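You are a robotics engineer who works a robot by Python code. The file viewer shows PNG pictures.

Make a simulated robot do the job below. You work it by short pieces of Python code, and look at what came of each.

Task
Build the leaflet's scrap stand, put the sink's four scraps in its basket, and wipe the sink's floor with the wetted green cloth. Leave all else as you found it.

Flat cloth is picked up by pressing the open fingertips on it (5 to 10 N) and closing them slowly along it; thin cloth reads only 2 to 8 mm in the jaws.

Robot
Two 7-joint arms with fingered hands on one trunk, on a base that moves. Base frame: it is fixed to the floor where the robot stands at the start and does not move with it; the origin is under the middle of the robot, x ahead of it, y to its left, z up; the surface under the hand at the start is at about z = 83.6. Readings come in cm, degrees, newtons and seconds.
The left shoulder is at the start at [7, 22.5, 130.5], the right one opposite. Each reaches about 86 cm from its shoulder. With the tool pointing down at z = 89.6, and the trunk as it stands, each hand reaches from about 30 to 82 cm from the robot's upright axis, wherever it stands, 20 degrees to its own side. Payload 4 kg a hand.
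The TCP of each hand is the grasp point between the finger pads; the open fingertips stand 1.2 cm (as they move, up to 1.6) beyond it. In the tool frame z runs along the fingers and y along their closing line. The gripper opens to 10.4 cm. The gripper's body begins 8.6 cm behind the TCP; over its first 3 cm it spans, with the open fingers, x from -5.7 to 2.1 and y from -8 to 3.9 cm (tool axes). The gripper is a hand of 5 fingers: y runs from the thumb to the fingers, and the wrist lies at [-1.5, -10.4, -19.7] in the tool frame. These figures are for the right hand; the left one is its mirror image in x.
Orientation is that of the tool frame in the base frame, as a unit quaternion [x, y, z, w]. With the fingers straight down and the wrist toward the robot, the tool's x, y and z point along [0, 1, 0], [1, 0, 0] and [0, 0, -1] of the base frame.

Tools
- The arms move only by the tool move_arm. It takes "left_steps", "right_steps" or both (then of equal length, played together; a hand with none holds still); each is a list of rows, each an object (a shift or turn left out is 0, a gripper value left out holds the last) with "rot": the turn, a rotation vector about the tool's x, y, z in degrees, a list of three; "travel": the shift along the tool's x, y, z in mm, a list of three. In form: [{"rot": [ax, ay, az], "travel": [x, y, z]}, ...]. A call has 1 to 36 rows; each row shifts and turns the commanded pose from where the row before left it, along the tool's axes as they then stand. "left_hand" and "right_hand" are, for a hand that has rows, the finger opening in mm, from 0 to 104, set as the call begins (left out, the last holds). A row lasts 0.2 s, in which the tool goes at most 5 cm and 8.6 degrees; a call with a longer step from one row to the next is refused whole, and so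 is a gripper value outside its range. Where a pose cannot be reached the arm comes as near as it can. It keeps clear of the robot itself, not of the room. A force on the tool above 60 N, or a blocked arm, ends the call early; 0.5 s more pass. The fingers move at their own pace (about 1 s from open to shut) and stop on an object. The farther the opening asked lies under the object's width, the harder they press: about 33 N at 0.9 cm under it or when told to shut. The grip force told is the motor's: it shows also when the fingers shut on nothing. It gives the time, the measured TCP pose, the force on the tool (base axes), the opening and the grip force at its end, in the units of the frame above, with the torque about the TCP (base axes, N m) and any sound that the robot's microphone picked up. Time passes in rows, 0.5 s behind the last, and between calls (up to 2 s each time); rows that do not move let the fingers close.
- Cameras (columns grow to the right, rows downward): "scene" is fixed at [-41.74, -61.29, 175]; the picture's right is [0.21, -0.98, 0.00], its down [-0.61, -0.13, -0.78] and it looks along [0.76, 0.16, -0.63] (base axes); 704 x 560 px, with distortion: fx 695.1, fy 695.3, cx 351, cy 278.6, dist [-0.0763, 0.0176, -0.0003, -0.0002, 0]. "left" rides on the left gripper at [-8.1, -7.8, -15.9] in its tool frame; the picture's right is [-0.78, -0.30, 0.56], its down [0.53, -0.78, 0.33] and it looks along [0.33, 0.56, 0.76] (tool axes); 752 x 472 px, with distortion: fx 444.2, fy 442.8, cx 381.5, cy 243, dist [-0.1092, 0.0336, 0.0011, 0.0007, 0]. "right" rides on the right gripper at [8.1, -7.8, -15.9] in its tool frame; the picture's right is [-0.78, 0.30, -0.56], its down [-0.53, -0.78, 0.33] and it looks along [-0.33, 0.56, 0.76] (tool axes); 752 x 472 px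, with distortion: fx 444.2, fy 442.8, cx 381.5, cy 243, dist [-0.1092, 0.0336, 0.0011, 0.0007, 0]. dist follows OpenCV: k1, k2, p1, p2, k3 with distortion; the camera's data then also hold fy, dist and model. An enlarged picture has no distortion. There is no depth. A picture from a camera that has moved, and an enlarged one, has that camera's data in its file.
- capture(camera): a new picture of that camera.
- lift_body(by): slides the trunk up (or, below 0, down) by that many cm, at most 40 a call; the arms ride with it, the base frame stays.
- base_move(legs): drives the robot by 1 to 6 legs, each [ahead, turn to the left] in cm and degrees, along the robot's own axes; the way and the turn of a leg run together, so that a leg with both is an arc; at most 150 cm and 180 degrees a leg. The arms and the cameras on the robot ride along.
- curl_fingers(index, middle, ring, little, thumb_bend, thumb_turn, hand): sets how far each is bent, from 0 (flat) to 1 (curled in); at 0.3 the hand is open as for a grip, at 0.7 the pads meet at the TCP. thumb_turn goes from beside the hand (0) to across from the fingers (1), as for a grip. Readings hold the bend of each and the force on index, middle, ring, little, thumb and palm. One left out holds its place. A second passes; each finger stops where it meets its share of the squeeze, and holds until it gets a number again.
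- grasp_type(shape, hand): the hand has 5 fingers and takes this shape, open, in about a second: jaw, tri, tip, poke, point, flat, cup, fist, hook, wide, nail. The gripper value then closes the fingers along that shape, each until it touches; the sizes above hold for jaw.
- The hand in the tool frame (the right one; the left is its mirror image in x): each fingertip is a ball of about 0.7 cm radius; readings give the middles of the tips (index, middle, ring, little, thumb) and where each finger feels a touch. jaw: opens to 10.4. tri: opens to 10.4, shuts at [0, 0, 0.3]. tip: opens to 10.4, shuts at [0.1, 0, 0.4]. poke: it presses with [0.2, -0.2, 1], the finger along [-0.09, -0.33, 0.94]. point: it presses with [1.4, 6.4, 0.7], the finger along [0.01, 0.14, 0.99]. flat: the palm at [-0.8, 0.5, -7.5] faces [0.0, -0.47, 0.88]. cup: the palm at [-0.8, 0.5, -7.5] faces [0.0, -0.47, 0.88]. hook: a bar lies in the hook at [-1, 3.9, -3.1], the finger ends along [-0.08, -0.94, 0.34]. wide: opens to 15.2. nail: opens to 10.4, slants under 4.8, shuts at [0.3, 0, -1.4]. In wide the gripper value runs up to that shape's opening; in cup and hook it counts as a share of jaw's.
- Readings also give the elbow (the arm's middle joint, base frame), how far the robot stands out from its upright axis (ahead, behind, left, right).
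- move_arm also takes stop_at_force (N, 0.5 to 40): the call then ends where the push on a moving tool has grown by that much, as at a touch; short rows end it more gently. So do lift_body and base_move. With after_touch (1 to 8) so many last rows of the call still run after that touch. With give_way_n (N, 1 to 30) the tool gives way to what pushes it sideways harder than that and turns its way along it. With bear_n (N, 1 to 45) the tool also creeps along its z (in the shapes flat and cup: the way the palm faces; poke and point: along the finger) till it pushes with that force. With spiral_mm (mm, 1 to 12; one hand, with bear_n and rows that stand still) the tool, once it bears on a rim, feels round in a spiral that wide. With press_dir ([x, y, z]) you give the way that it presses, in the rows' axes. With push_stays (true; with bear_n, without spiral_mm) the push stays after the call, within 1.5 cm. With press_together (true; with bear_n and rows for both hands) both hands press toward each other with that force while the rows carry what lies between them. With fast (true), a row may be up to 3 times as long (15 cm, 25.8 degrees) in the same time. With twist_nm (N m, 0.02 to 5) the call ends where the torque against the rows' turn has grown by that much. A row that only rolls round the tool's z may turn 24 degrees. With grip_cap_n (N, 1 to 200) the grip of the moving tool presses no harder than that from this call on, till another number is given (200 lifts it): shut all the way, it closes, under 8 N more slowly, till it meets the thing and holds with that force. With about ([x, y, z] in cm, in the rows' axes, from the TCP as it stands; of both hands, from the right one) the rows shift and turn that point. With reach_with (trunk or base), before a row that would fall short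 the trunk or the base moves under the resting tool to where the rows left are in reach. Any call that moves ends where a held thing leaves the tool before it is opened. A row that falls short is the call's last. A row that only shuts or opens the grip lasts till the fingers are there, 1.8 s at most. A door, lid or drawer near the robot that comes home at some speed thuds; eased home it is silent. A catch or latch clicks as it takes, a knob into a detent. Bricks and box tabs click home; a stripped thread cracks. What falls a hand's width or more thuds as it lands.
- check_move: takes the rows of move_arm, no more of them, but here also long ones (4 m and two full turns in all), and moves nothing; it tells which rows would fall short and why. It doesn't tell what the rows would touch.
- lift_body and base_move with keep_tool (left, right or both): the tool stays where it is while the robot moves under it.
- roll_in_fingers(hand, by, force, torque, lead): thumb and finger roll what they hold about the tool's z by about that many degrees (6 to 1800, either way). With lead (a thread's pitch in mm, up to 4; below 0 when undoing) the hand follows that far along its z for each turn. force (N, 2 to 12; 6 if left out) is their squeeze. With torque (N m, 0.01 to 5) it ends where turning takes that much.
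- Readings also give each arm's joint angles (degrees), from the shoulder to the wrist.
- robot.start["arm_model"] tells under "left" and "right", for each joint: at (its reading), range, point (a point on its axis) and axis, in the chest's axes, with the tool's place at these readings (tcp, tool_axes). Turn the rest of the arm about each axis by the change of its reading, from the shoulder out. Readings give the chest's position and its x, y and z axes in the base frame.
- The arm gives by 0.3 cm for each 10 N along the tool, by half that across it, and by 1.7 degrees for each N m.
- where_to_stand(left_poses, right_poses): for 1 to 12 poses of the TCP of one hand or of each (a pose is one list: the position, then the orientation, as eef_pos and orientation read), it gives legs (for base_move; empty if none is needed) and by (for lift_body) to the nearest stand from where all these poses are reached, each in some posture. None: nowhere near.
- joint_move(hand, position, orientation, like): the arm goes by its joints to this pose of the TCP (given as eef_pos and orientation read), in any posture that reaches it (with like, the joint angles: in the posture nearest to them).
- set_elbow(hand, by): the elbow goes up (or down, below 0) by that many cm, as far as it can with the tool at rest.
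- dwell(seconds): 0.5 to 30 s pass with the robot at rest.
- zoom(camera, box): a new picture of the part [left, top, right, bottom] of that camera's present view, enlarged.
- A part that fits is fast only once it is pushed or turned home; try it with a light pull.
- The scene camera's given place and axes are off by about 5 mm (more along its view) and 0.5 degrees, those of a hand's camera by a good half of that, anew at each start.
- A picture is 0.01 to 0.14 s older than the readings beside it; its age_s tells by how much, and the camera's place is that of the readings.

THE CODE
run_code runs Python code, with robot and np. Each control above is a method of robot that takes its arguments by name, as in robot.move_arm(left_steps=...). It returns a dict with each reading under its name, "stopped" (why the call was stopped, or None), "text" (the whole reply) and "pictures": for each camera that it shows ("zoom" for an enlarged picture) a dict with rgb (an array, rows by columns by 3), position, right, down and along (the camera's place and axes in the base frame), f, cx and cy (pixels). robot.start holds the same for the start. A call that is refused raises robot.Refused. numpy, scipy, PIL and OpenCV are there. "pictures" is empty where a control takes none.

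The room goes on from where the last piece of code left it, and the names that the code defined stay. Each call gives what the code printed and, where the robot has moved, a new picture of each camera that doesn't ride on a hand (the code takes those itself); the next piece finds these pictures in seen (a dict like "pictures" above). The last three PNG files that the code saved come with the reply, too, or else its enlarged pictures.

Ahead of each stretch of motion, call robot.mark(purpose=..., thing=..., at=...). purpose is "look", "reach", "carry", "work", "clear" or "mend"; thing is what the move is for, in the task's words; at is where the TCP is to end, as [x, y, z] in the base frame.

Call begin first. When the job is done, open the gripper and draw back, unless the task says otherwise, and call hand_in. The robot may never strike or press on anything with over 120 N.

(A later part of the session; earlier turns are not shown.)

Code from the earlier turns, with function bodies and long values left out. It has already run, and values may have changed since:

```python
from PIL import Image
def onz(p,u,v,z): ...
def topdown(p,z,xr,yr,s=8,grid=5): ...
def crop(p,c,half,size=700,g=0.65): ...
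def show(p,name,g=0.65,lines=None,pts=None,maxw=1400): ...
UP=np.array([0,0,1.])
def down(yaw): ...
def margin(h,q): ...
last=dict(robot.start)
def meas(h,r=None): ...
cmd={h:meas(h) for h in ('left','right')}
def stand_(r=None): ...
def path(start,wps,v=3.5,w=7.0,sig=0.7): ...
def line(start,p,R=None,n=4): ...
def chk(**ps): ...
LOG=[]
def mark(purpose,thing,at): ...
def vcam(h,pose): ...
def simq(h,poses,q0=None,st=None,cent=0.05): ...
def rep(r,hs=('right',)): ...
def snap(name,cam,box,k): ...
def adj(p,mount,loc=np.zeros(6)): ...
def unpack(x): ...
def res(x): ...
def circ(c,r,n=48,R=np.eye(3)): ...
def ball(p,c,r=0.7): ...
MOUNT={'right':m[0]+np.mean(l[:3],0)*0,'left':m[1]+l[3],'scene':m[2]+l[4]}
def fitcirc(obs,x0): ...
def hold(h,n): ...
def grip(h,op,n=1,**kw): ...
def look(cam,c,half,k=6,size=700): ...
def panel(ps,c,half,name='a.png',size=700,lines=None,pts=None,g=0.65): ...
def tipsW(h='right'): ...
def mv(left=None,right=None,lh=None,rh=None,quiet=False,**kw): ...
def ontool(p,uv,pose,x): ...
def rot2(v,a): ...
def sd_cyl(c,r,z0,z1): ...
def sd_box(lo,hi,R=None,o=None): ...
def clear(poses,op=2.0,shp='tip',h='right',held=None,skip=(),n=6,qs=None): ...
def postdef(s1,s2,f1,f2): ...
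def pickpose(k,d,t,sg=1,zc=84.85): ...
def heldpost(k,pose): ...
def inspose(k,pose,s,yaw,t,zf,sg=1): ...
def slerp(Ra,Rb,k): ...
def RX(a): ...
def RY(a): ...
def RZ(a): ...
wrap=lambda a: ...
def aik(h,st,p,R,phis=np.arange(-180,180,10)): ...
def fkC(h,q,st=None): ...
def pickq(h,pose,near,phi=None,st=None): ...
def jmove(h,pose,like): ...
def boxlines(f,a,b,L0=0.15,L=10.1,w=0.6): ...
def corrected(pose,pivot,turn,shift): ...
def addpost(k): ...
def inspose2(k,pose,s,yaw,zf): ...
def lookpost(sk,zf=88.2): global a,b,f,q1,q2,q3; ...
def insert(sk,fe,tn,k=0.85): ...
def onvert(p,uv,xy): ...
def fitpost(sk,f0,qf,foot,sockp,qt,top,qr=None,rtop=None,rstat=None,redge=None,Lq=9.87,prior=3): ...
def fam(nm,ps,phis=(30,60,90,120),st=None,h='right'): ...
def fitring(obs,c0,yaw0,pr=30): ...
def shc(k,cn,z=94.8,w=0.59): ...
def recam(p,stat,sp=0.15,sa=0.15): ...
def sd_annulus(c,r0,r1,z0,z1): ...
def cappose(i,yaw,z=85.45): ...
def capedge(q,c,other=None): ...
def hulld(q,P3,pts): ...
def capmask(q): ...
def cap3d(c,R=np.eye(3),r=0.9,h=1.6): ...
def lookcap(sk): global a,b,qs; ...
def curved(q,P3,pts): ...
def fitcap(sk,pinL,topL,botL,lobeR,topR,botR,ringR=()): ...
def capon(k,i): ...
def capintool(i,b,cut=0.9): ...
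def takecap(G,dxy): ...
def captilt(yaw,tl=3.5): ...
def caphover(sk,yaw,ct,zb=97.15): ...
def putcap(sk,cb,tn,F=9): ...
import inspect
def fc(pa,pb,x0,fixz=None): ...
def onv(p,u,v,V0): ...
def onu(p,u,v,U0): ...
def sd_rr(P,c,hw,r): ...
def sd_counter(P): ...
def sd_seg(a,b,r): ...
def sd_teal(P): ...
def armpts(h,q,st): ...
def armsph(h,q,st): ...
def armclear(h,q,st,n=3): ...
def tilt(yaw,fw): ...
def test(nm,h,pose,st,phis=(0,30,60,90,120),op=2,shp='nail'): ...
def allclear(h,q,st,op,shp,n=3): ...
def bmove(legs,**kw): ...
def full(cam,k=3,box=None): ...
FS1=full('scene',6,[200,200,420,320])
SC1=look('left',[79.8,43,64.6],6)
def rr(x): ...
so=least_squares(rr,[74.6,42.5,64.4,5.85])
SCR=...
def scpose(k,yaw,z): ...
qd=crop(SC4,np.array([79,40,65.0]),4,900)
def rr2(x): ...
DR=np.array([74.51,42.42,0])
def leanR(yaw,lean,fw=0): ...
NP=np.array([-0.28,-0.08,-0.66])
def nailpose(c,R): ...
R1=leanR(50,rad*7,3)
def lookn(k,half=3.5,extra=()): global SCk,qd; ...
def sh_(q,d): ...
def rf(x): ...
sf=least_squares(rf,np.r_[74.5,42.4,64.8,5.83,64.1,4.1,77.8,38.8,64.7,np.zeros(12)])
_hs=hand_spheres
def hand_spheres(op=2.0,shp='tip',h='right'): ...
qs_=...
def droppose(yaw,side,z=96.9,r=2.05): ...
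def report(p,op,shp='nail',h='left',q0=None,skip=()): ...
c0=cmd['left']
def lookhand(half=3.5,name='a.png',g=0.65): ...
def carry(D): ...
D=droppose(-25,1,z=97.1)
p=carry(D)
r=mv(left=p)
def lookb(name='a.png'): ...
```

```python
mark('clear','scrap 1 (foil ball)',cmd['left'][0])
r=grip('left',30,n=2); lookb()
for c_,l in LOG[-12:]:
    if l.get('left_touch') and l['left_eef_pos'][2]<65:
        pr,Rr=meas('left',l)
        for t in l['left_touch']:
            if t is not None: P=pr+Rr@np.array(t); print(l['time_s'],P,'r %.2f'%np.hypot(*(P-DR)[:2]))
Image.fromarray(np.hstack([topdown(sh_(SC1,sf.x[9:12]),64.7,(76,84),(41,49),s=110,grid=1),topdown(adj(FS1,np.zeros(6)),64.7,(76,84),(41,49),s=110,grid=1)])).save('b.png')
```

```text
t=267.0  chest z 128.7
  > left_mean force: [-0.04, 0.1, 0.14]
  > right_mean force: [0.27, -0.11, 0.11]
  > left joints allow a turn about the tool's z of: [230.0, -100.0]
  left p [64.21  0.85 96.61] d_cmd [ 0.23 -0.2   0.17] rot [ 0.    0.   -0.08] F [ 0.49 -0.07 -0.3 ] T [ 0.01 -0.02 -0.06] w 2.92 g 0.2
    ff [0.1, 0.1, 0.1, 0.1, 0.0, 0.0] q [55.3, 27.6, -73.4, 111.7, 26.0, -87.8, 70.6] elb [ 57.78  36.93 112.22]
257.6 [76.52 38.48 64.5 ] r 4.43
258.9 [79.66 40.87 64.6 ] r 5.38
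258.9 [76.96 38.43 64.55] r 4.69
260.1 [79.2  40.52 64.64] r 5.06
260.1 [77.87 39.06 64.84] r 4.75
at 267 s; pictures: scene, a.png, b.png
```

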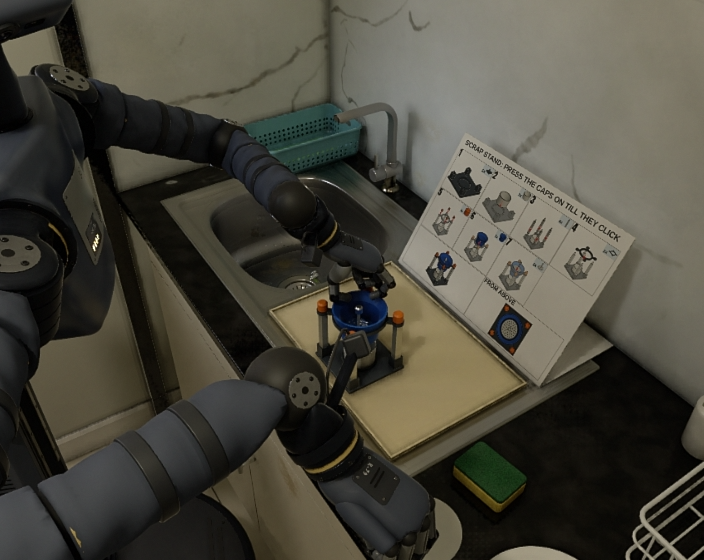

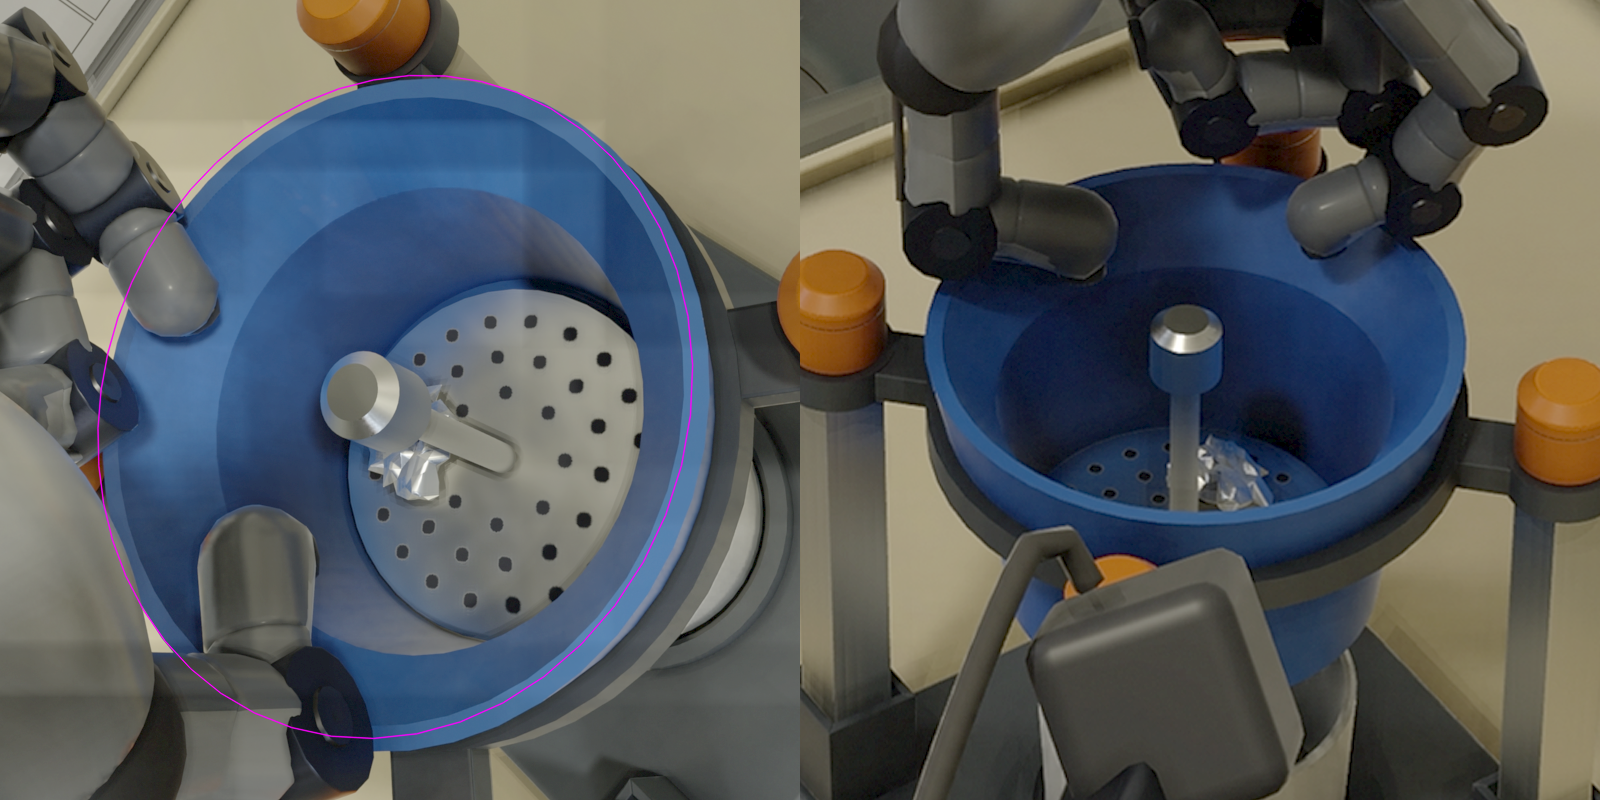

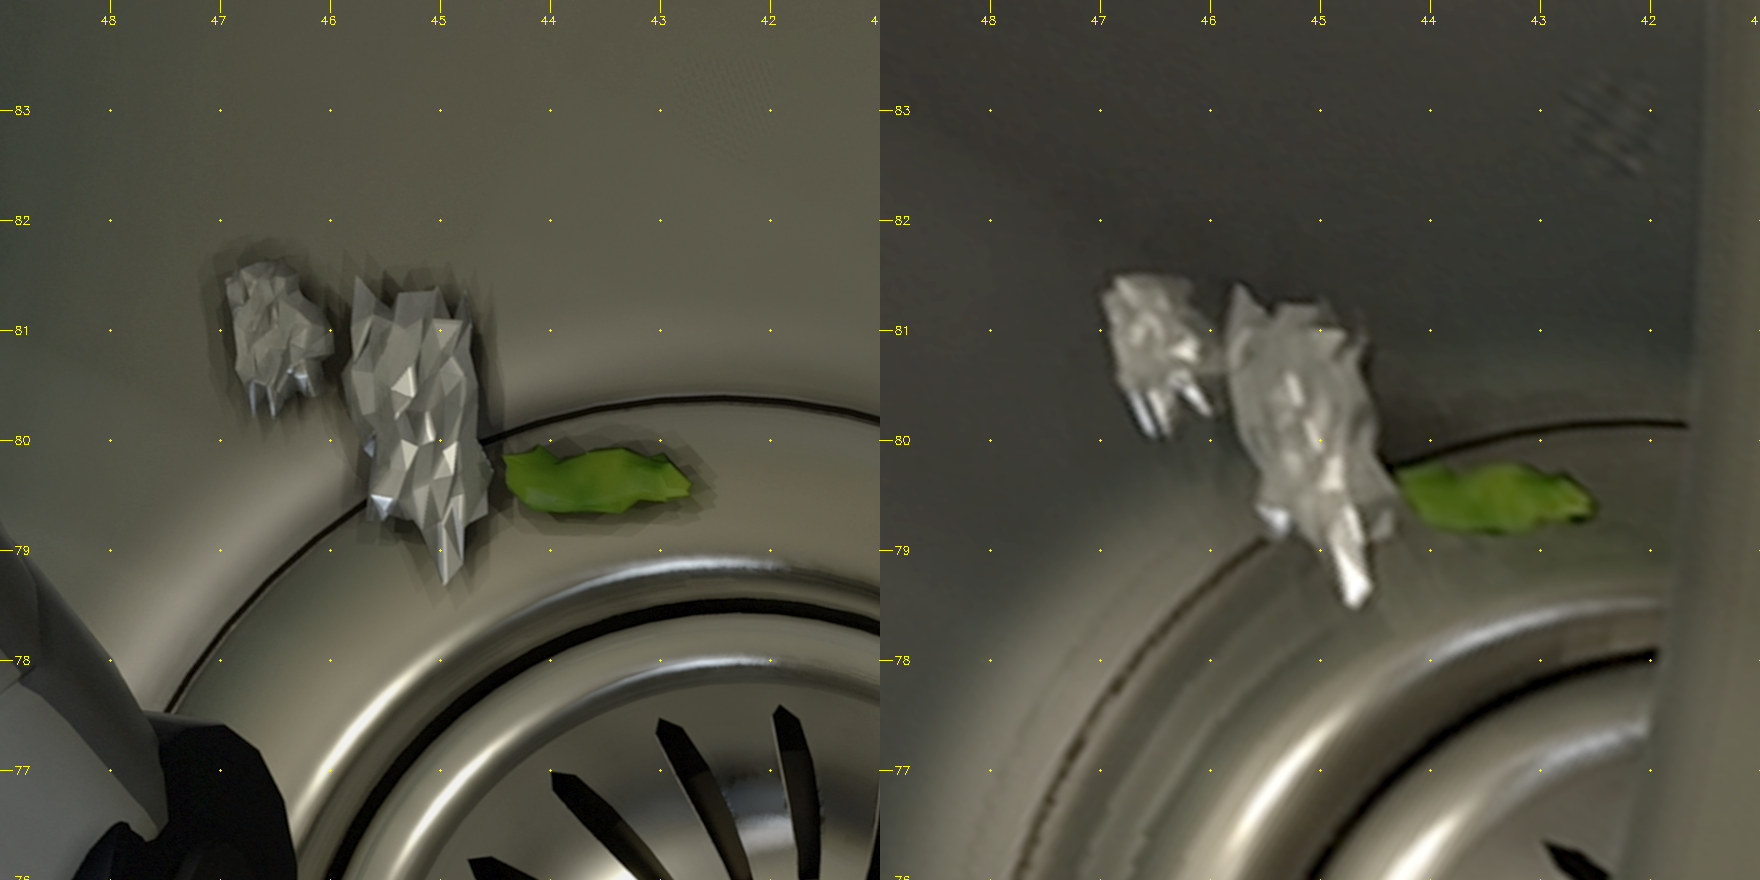

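```python
SCR['green']=np.array([79.64,43.55,64.65]); SCR['big']=np.array([80.25,45.2,64.8]); SCR['small']=np.array([81.02,46.52,64.8])
def back(G):
    c0=cmd['left']; Rm=slerp(c0[1],G[1],0.5)
    return path(c0,[(c0[0]+UP*3.6,c0[1]),(np.array([67.5,14,100.3]),c0[1]),(np.array([75,35,89]),Rm),(G[0]+UP*7,G[1]),G],v=4.2,sig=0.8)
def report(p,op,shp='nail',h='left',q0=None,skip=()):
    t=chk(**{h:p[:36]})['text']; print(len(p),t.split('fingertips')[0][:300]); print(clear(p,op,shp,h,n=4,skip=skip)); qs_=simq(h,p,q0=q0,cent=0.0); st=stand_()
    ac=min(armclear(h,q[:7],st,1)[0]+(i,) for i,q in enumerate(qs_))
    print(ac,'err',qs_[:,7].max().round(2),'margin',min(margin(h,q[:7]) for q in qs_).round(0),np.round(qs_[-1]),'elbow',armpts(h,qs_[-1],st)[1]); return t.startswith('every'),ac[0]
cmd['left']=(cmd['left'][0]+0.6*(meas('left')[0]-cmd['left'][0]),cmd['left'][1])
Rg=leanR(0,(0,0),5); G=nailpose([79.64,43.5,65.9],Rg); p=back(G); report(p+[(G[0]-UP*1.4,Rg)],3)
test('green','left',(G[0]-UP*1.4,Rg),stand_(),phis=(45,60,75,90))
```

```text
21 every row is in reach
left 
[('counter', (0.08, 'thumbtip', 20)), ('basket', (0.94, 'f0tip', 0)), ('knob', (1.74, 'thumbtip', 0)), ('pinFL', (1.96, 'thumbtip', 0))]
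(2.2, 'counter', 'fore', 20) err 0.02 margin 20.0 [ 22.  43. -59.  44.  -6. -11.  89.   0.] elbow [ 47.16  49.41 105.57]
green d 60.9 [('counter', (0.13, 'thumbtip', 0)), ('teal', (12.02, 'palm', 0))]
    [ 45  11  27  -4  44  29 -17   4  42] [(0.0, 'counter', 'fore'), (16.1, 'teal', 'fore')]
    [ 60  12  33 -19  44  25 -14  24  42] [(0.6, 'counter', 'fore'), (16.1, 'teal', 'fore')]
    [ 75  15  37 -34  44  15 -12  48  42] [(1.2, 'counter', 'fore'), (16.1, 'teal', 'fore')]
    [ 90  20  41 -51  44   1 -11  76  42] [(2.0, 'counter', 'fore'), (16.1, 'teal', 'fore')]
at 267 s; pictures: scene
```

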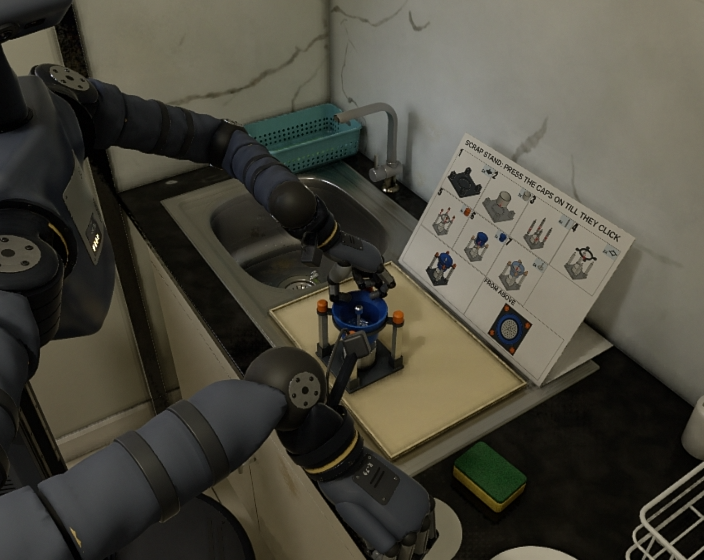

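```python
mark('reach','scrap 2 (green peel)',G[0]-UP*1.3)
r=mv(left=p,lh=15); print(r['left_fingertips'],armclear('left',r['left_joint angles'],stand_()))
lookn('green',3)
```

```text
t=271.3  chest z 128.6
  > left joints allow a turn about the tool's z of: [40.0, -80.0]
  left p [79.79 43.9  65.08] d_cmd [ 0.01  0.12 -0.17] rot [-0.06  0.06 -0.04] F [0.92 0.78 0.  ] T [-0.01 -0.04  0.02] w 1.44 g 0.1
    ff [0.0, 0.0, 0.0, 0.0, 0.0, 0.1] q [21.8, 45.3, -58.8, 48.4, -2.1, -13.3, 85.9] elb [ 47.03  50.79 106.02]
[[-0.31, 1.51, -1.33], [0.89, -0.4, -4.65], [2.45, -0.72, -5.49], [3.62, -0.81, -6.19], [-0.16, -1.42, -1.48]] [(2.9, 'counter', 'fore'), (16.1, 'teal', 'fore'), (21.4, 'rimL', 'fore')]
[[81.18 43.59 66.54]
 [78.25 43.74 66.43]] nail mid [79.65 43.62 65.73]
at 271 s; pictures: scene, a.png
```

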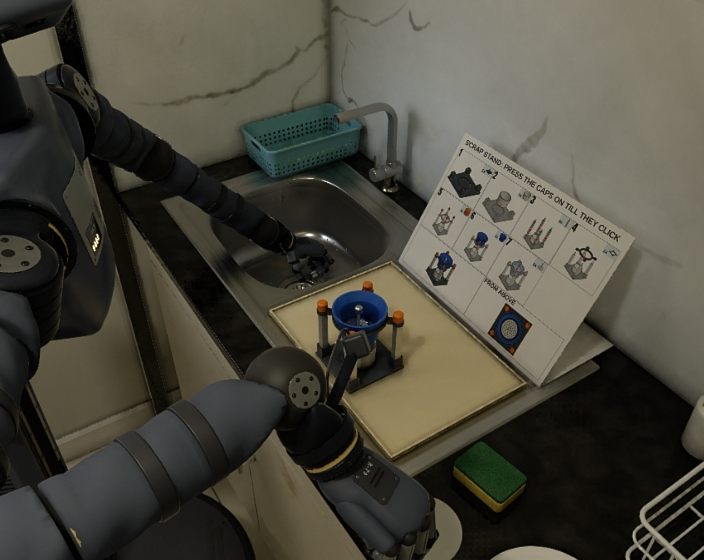

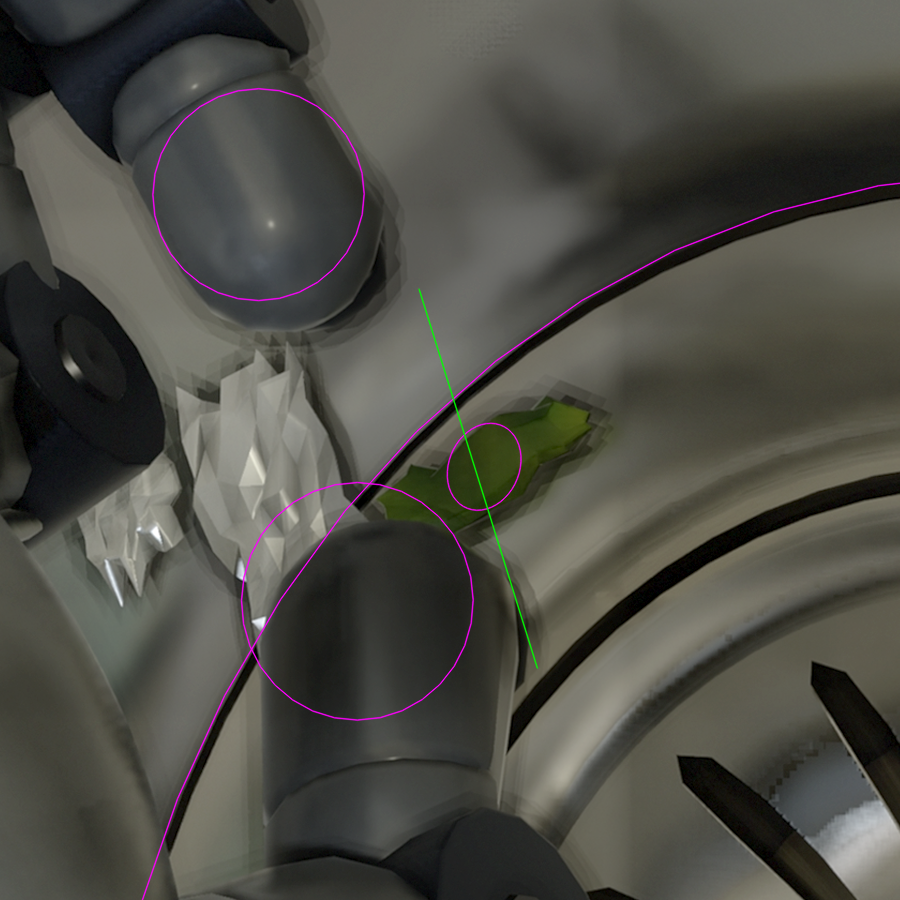

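```python
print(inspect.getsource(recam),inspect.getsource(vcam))
def tied(p,h='left'):
    """the picture's camera placed by the hand's reading and the mount"""
    v=adj(vcam(h,p['pose']),MOUNT[h]); q=dict(p)
    for k in ('position','right','down','along'): q[k]=v[k]
    return q
qt=tied(qd); print(qt['position']-qd['position'])
T=tipsW('left'); pr,Rr=meas('left')
pe=onz(qt,487,467,64.65); print('peel',pe,'nail mid',pr+Rr@NP)
for nm,px in [('index',(275,222)),('thumb',(385,640))]:
    i=0 if nm=='index' else 4; P=onz(qt,*px,T[i][2]); print(nm,P,T[i],Rr.T@(P-pr))
show(qt,'a.png',lines=[circ(so.x[:3],so.x[3]),circ(SCR['green'],0.3),ball(qt,T[0],0.7),ball(qt,T[4],0.7)])
```

```text
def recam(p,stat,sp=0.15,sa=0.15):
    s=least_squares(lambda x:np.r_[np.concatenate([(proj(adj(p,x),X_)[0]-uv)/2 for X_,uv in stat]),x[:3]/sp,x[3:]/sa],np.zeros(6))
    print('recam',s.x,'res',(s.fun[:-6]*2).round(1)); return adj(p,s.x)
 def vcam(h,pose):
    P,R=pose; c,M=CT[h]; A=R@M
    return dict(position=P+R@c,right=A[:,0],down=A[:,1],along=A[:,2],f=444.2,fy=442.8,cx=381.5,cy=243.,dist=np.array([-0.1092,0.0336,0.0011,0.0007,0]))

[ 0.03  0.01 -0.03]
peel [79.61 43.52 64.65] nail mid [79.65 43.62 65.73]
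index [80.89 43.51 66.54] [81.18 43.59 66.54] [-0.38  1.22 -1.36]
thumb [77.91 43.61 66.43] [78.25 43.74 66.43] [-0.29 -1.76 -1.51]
at 271 s; pictures: a.png
```

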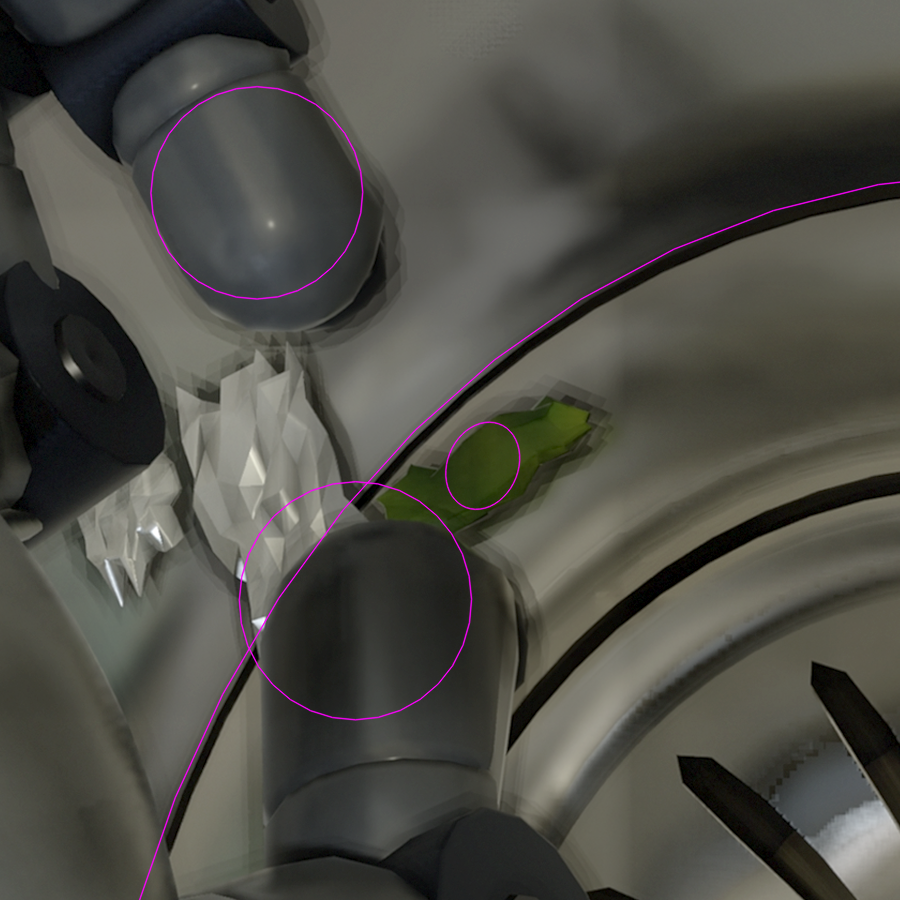

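```python
c0=cmd['left']; g=c0[0]+np.array([0.05,-0.08,-0.6])
p=line(c0,g,n=2); p+=line(p[-1],g-UP*1.2,n=6)
r=mv(left=p,stop_at_force=2.5); print(r['left_fingertips'],armclear('left',r['left_joint angles'],stand_(),1))
r=mv(left=hold('left',3),bear_n=3); print(r['left_fingertips'])
def touches(r=None):
    r=r or last; pr,Rr=meas('left',r)
    for t in (r.get('left_touch') or []):
        if t is not None: P=pr+Rr@np.array(t); print('touch',P,'r %.2f'%np.hypot(*(P-DR)[:2]))
touches(); lookn('green',3)
```

```text
t=273.5 STOPPED: stopped in row 8 (left hand): the force on the tool changed by as much as was asked; the commanded pose now lies on the row's line, as far along as the tool got chest z 128.6
  > left_touch: [[-0.52, 1.62, -0.7], -, -, -, -]
  > left joints allow a turn about the tool's z of: [30.0, -80.0]
  > stopped in row 8 (left hand): the force on the tool changed by as much as was asked; the commanded pose now lies on the row's line, as far along as the tool got
  left p [79.88 43.73 63.89] d_cmd [0.05 0.03 0.  ] rot [ 0.11 -0.13 -0.03] F [-0.28 -0.    1.  ] T [-0.04 -0.02  0.01] w 1.52 g 0.1
    ff [0.6, 0.0, 0.0, 0.0, 0.0, 0.1] q [21.8, 42.3, -56.9, 44.0, -4.4, -11.3, 85.8] elb [ 46.65  49.35 105.18]
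[[-0.3, 1.56, -1.39], [0.89, -0.4, -4.65], [2.45, -0.72, -5.49], [3.62, -0.81, -6.19], [-0.16, -1.42, -1.48]] [(2.1, 'counter', 'fore')]
t=274.8  chest z 128.6
  > left_mean force: [-0.17, -0.47, 2.67]
  > left_touch: [[-0.42, 1.45, -0.7], -, -, -, -]
  > right_mean force: [0.2, 0.23, 0.14]
  > left joints allow a turn about the tool's z of: [30.0, -80.0]
  left p [79.87 43.73 63.87] d_cmd [0. 0. 0.] rot [ 0.03 -0.34 -0.18] F [0.78 0.21 2.8 ] T [-0.03 -0.06  0.  ] w 1.53 g 0.0
    ff [2.7, 0.0, 0.0, 0.0, 0.0, 0.0] q [21.5, 42.1, -56.3, 43.8, -5.0, -11.2, 85.8] elb [ 46.75  49.19 105.26]
[[-0.3, 1.56, -1.39], [0.89, -0.4, -4.65], [2.45, -0.72, -5.49], [3.62, -0.81, -6.19], [-0.24, -1.57, -1.47]]
touch [81.24 43.31 64.7 ] r 6.79
[[81.29 43.43 65.4 ]
 [78.17 43.5  65.19]] nail mid [79.73 43.45 64.52]
at 275 s; pictures: scene, a.png
```

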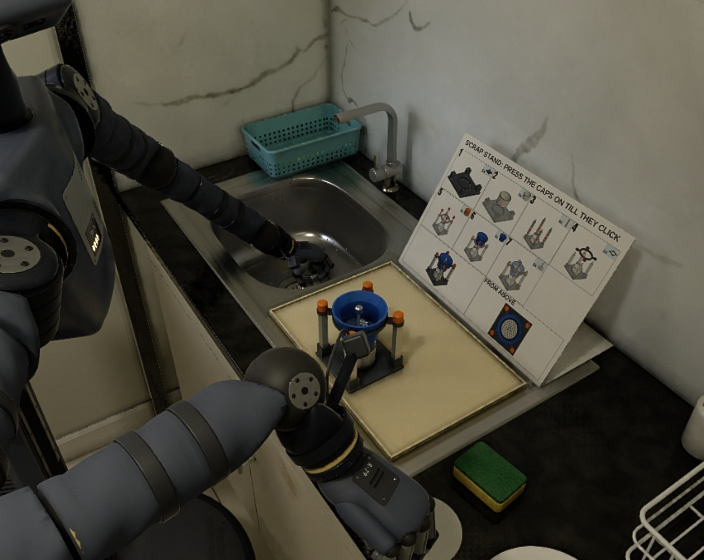

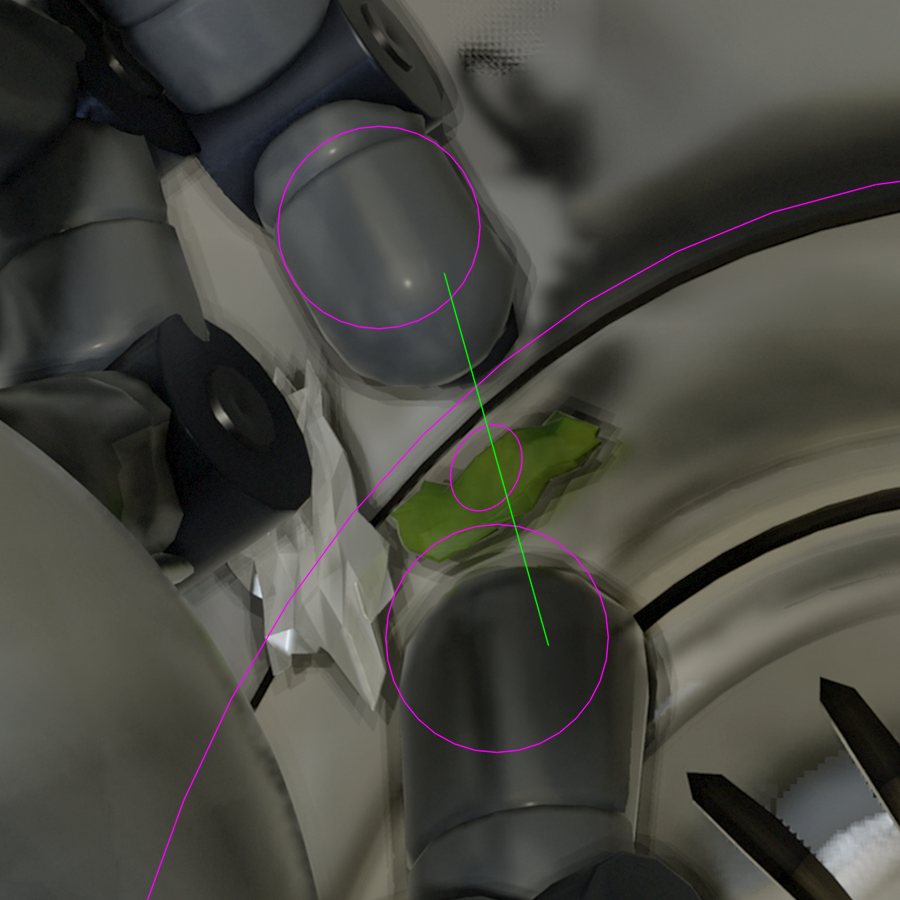

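```python
r=mv(left=hold('left',4),lh=0,bear_n=3,grip_cap_n=5); print(r['left_fingertips']); touches()
i1=lookhand(3,None)
ff=r['left_finger forces']
if ff[0]>2 and ff[4]>2:
    D=droppose(-25,-1,z=97.1); mark('carry','scrap 2 (green peel)',D[0])
    c0=cmd['left']; r=mv(left=line(c0,c0[0]+UP*2.4,n=3)); print(r['left_fingertips'])
i2=lookhand(3,None); Image.fromarray(np.hstack([i1,i2])).save('a.png')
```

```text
t=276.7  chest z 128.7
  > left_mean force: [0.01, 0.25, 3.06]
  > left_touch: [[-0.18, 0.31, -0.83], -, -, -, [0.03, -0.41, -0.93]]
  > right_mean force: [0.08, 0.14, 0.05]
  > left joints allow a turn about the tool's z of: [30.0, -80.0]
  left p [79.86 43.71 63.86] d_cmd [0. 0. 0.] rot [-0.03 -0.19 -0.19] F [ 0.42 -0.14  3.7 ] T [ 0.01 -0.05  0.  ] w 0.21 g 4.8
    ff [6.5, 0.0, 0.0, 0.0, 4.8, 0.0] q [21.7, 42.1, -56.7, 43.7, -4.6, -11.1, 85.7] elb [ 47.22  49.53 105.08]
[[-0.42, 0.59, -1.35], [0.73, -0.26, -5.5], [2.49, -0.67, -6.39], [3.55, -0.72, -6.79], [-0.14, -1.06, -1.53]]
touch [80.09 43.53 64.71] r 5.69
touch [79.37 43.75 64.75] r 5.04
t=277.7  chest z 128.6
  > left_touch: [[0.04, 0.16, -0.84], -, -, -, [0.14, -0.45, -0.77]]
  > left joints allow a turn about the tool's z of: [50.0, -90.0]
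  left p [79.68 43.66 66.16] d_cmd [-0.18 -0.06 -0.1 ] rot [-0.   -0.09  0.07] F [ 0.35 -0.21  0.5 ] T [ 0.01  0.04 -0.03] w 0.16 g 4.3
    ff [3.5, 0.0, 0.1, 0.0, 3.4, 0.1] q [21.4, 47.4, -58.8, 52.8, -0.3, -15.8, 84.9] elb [ 46.57  51.97 107.03]
[[-0.36, 0.6, -1.35], [0.84, -0.34, -5.71], [2.51, -0.45, -6.48], [3.64, -0.59, -6.89], [-0.14, -1.06, -1.53]]
at 278 s; pictures: scene, a.png
```

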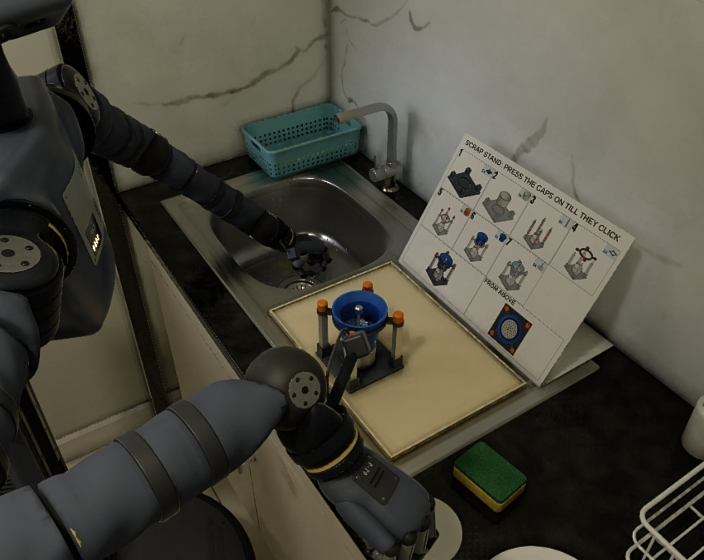

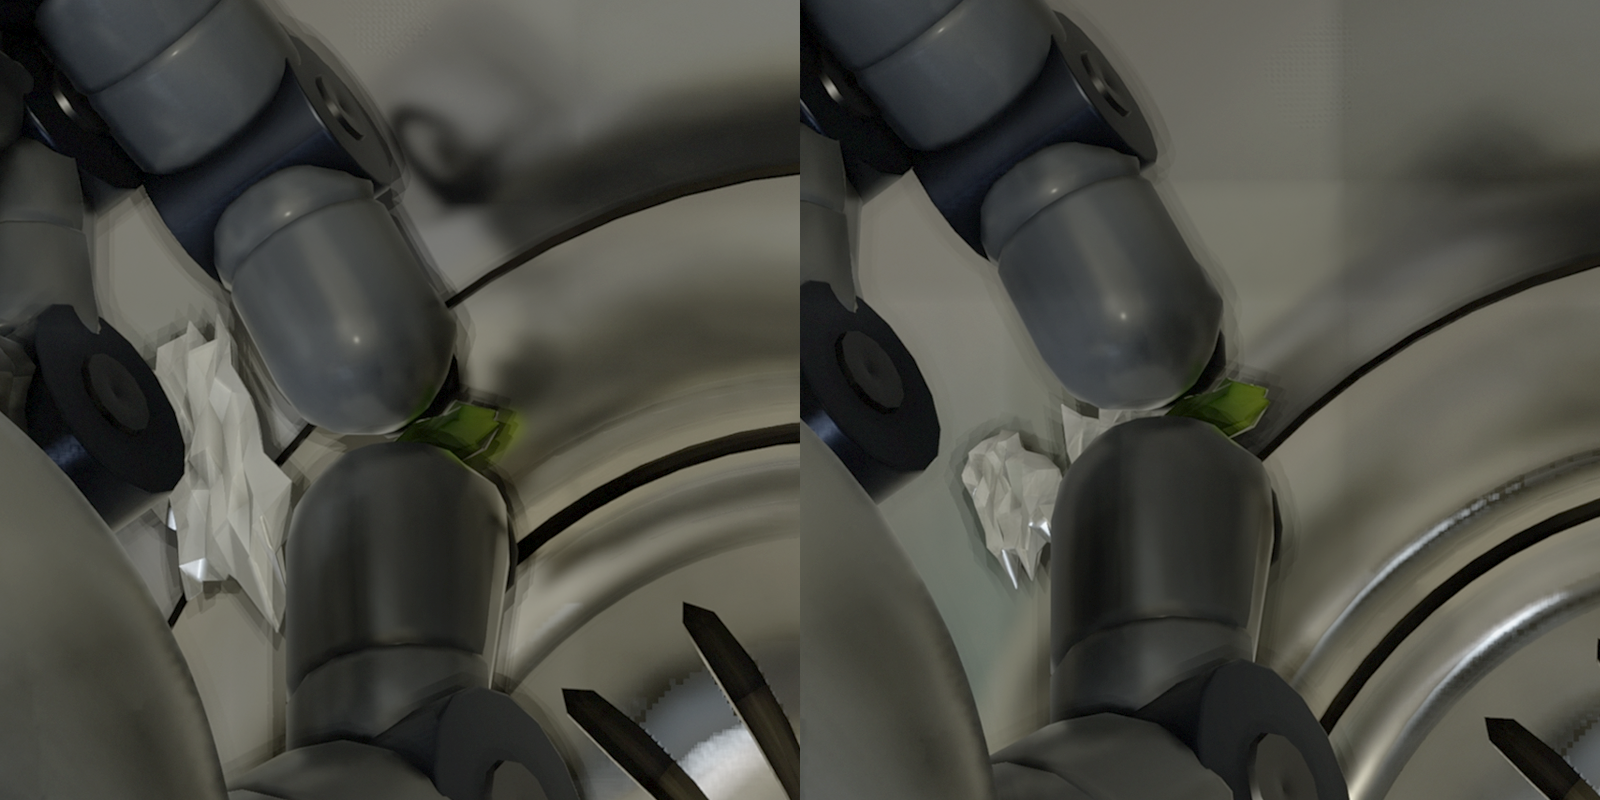

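```python
cmd['left']=(cmd['left'][0]+0.6*(meas('left')[0]-cmd['left'][0]),cmd['left'][1])
D=droppose(-25,-1,z=97.1); p=carry(D); ok,ac=report(p,0.3); cl=clear(p,0.3,'nail','left')+clear([D],2.4,'nail','left'); print(cl[6:])
if ok and ac>1 and min(c[1][0] for c in cl)>0.6:
    r=mv(left=p); print(r['left_fingertips']); lookb()
```

```text
22 every row is in reach
left 
[('knob', (0.99, 'thumbtip', 21)), ('basket', (1.15, 'f0tip', 21)), ('ringtop', (2.03, 'f0tip', 21)), ('pinBR', (2.56, 'f0tip', 21))]
(3.9, 'counter', 'fore', 0) err 0.0 margin 18.0 [ 54.  21. -73. 109.  23. -91.  71.   0.] elbow [ 57.48  33.41 110.65]
[('basket', (0.7, 'f0tip', 0)), ('knob', (1.49, 'thumbtip', 0)), ('pinBR', (1.67, 'f0tip', 0)), ('ringtop', (1.75, 'f0tip', 0)), ('pinFR', (2.55, 'thumbtip', 0)), ('lobeBR', (2.77, 'f0tip', 0))]
t=282.4  chest z 128.8
  > left_touch: [[0.0, 0.07, -0.73], -, -, -, [0.02, -0.53, -0.79]]
  > left joints allow a turn about the tool's z of: [230.0, -100.0]
  left p [62.23 -2.96 96.15] d_cmd [-0.01 -0.29 -0.29] rot [-0.06  0.32 -0.08] F [-0.35 -0.21 -0.4 ] T [-0.01  0.01 -0.02] w 0.09 g 4.5
    ff [3.5, 0.1, 0.1, 0.0, 3.5, 0.0] q [53.9, 20.3, -73.2, 108.2, 23.0, -90.9, 71.0] elb [ 57.13  33.21 110.51]
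[[-0.37, 0.57, -1.47], [0.84, -0.34, -5.71], [2.51, -0.45, -6.48], [3.64, -0.59, -6.89], [-0.14, -1.06, -1.53]]
at 282 s; pictures: scene, a.png
```

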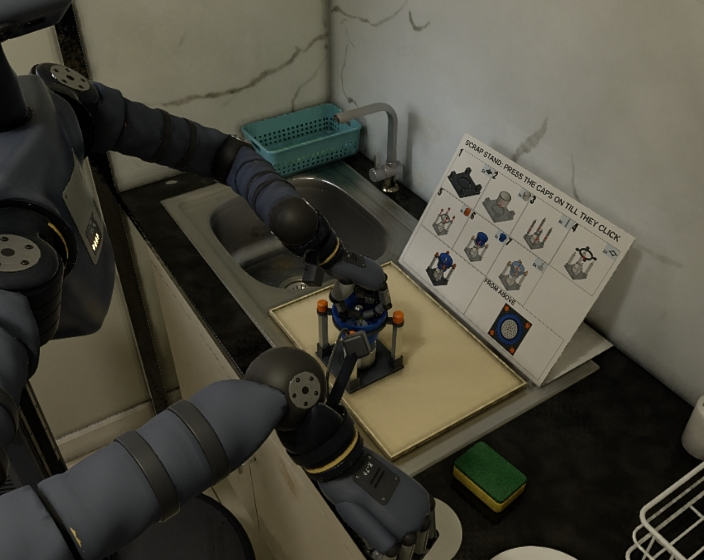

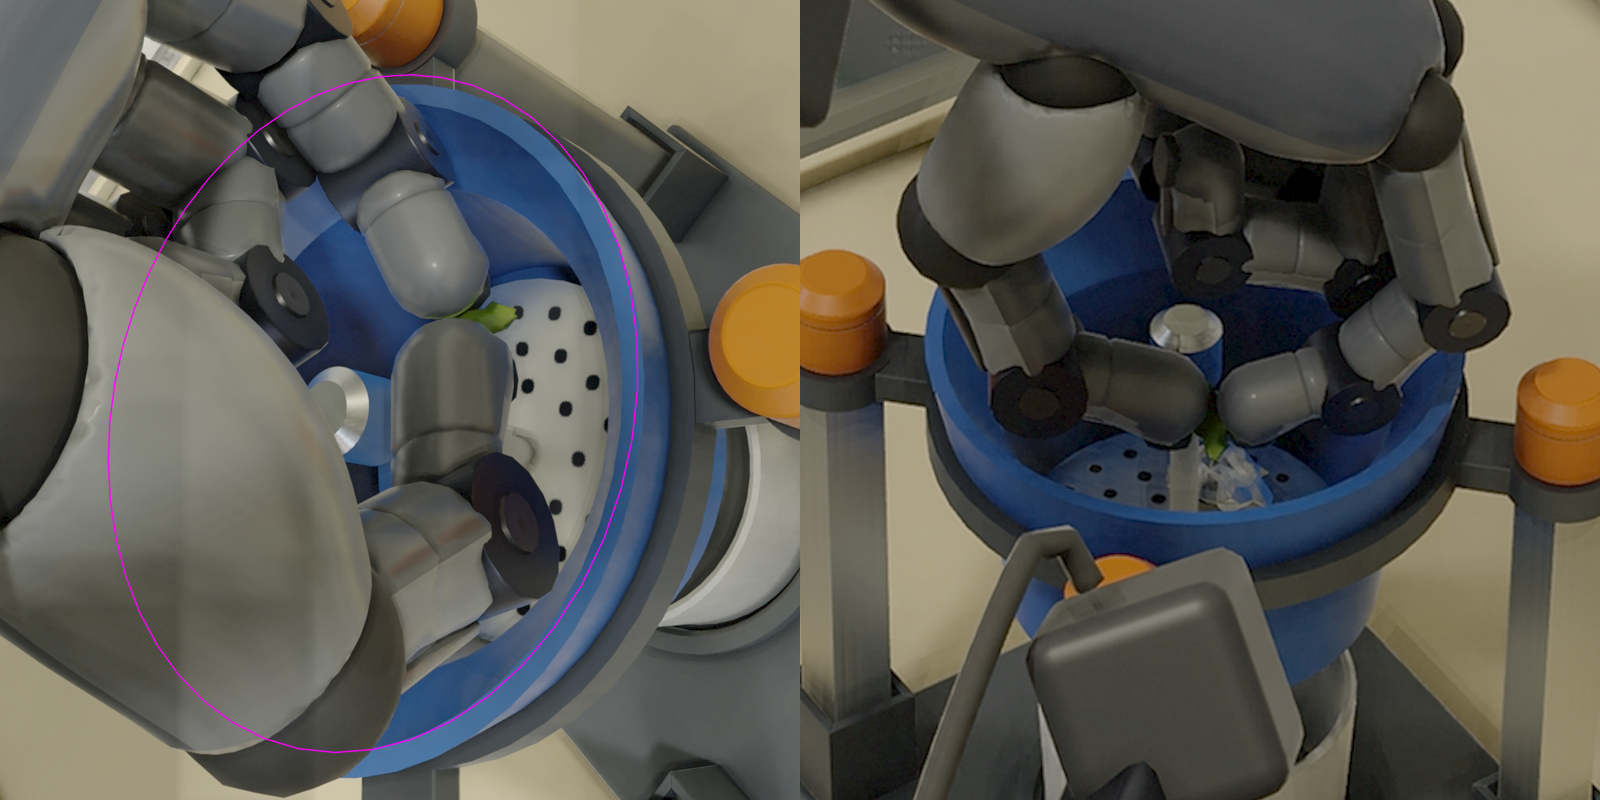

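```python
mark('clear','scrap 2 (green peel)',cmd['left'][0]+UP*0.4)
c0=cmd['left']; r=mv(left=[(c0[0]+UP*0.2,c0[1]),(c0[0]+UP*0.4,c0[1])],lh=18); lookb()
cmd['left']=(cmd['left'][0]+0.6*(meas('left')[0]-cmd['left'][0]),cmd['left'][1])
Rg=leanR(-15,(0,2),4); G=nailpose([80.98,46.55,66.1],Rg); p=back(G); report(p+[(G[0]-UP*1.4,Rg)],3)
```

```text
t=283.3  chest z 128.8
  > left joints allow a turn about the tool's z of: [230.0, -100.0]
  left p [62.15 -2.78 96.71] d_cmd [-0.1  -0.11 -0.13] rot [-0.06  0.32 -0.08] F [-0.64 -0.35  0.  ] T [-0.03  0.03  0.01] w 1.57 g 0.0
    ff [0.0, 0.0, 0.0, 0.1, 0.0, 0.0] q [54.1, 20.5, -72.8, 108.8, 23.3, -91.4, 70.9] elb [ 57.41  33.54 110.84]
22 every row is in reach
left 
[('counter', (0.34, 'thumbtip', 21)), ('basket', (1.15, 'f0tip', 0)), ('pinBR', (1.99, 'f0tip', 0)), ('knob', (2.02, 'thumbtip', 0))]
(5.0, 'counter', 'fore', 21) err 0.01 margin 20.0 [ 37.  40. -99.  24.  41.  13.  61.   0.] elbow [ 51.33  46.41 107.49]
at 283 s; pictures: scene, a.png
```

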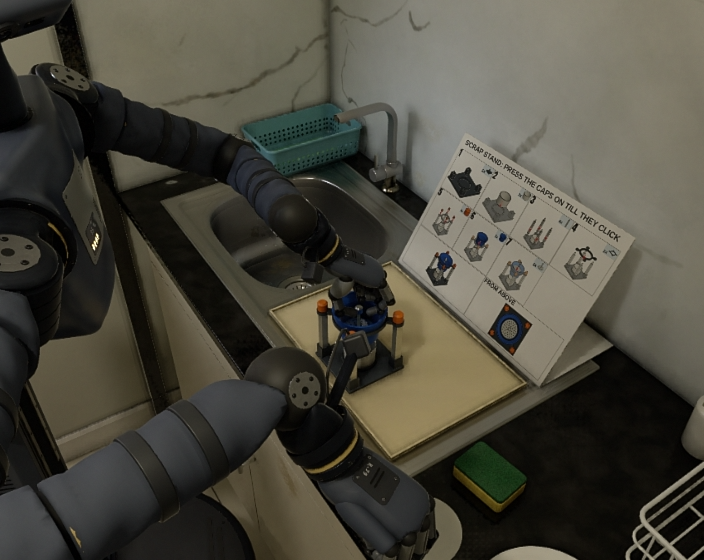

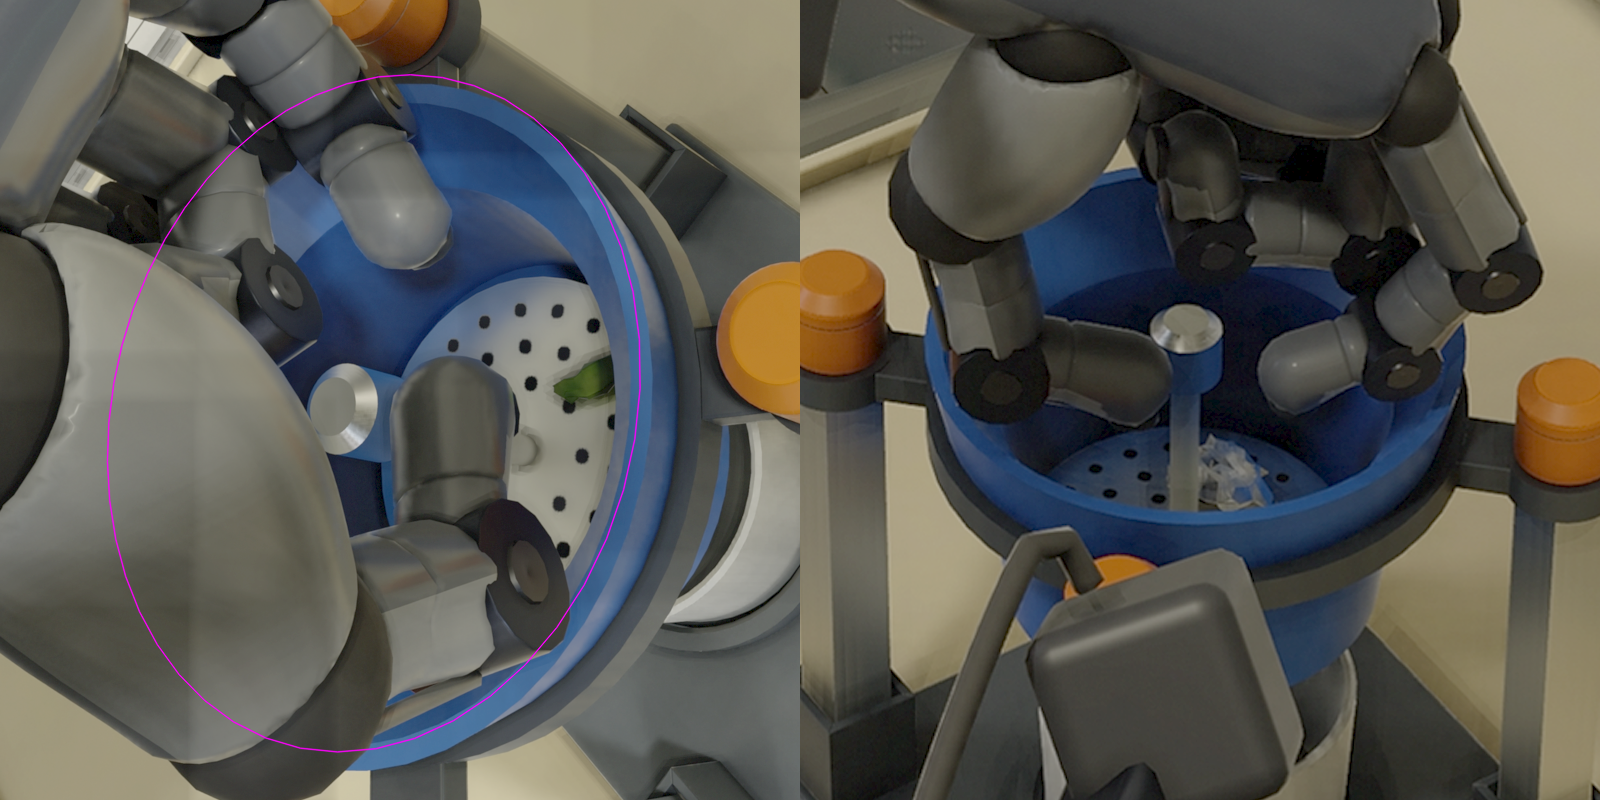

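```python
Rg=leanR(-12,(0,2),4); G=nailpose([81.0,46.55,66.1],Rg); p=back(G); ok,ac=report(p+[(G[0]-UP*1.4,Rg)],3)
mark('reach','scrap 3 (small foil)',G[0]-UP*1.4)
r=mv(left=p,lh=26); print(r['left_fingertips'],armclear('left',r['left_joint angles'],stand_()))
lookn('small',3)
```

```text
22 every row is in reach
left 
[('counter', (0.34, 'thumbtip', 21)), ('basket', (1.15, 'f0tip', 0)), ('pinBR', (1.99, 'f0tip', 0)), ('knob', (2.02, 'thumbtip', 0))]
(4.7, 'counter', 'fore', 21) err 0.01 margin 20.0 [ 34.  42. -88.  27.  34.   9.  61.   0.] elbow [ 50.69  47.18 107.33]
t=287.9  chest z 128.6
  > left joints allow a turn about the tool's z of: [20.0, 0.0]
  left p [81.06 46.97 65.34] d_cmd [-0.13  0.15 -0.12] rot [0.19 0.17 0.1 ] F [ 0.71 -0.57 -0.4 ] T [ 0.03  0.01 -0.01] w 2.51 g 0.0
    ff [0.0, 0.0, 0.0, 0.0, 0.0, 0.1] q [33.6, 46.5, -83.4, 36.6, 35.5, 3.6, 55.8] elb [ 50.37  49.58 108.53]
[[-0.22, 2.01, -1.26], [0.72, -0.41, -4.7], [2.48, -0.71, -5.61], [3.55, -0.8, -6.21], [-0.28, -2.12, -1.48]] [(5.7, 'counter', 'fore'), (10.9, 'teal', 'fore'), (21.8, 'spout', 'fore')]
[[82.89 46.31 66.71]
 [78.83 47.11 66.68]] nail mid [80.88 46.7  65.98]
at 288 s; pictures: scene, a.png
```

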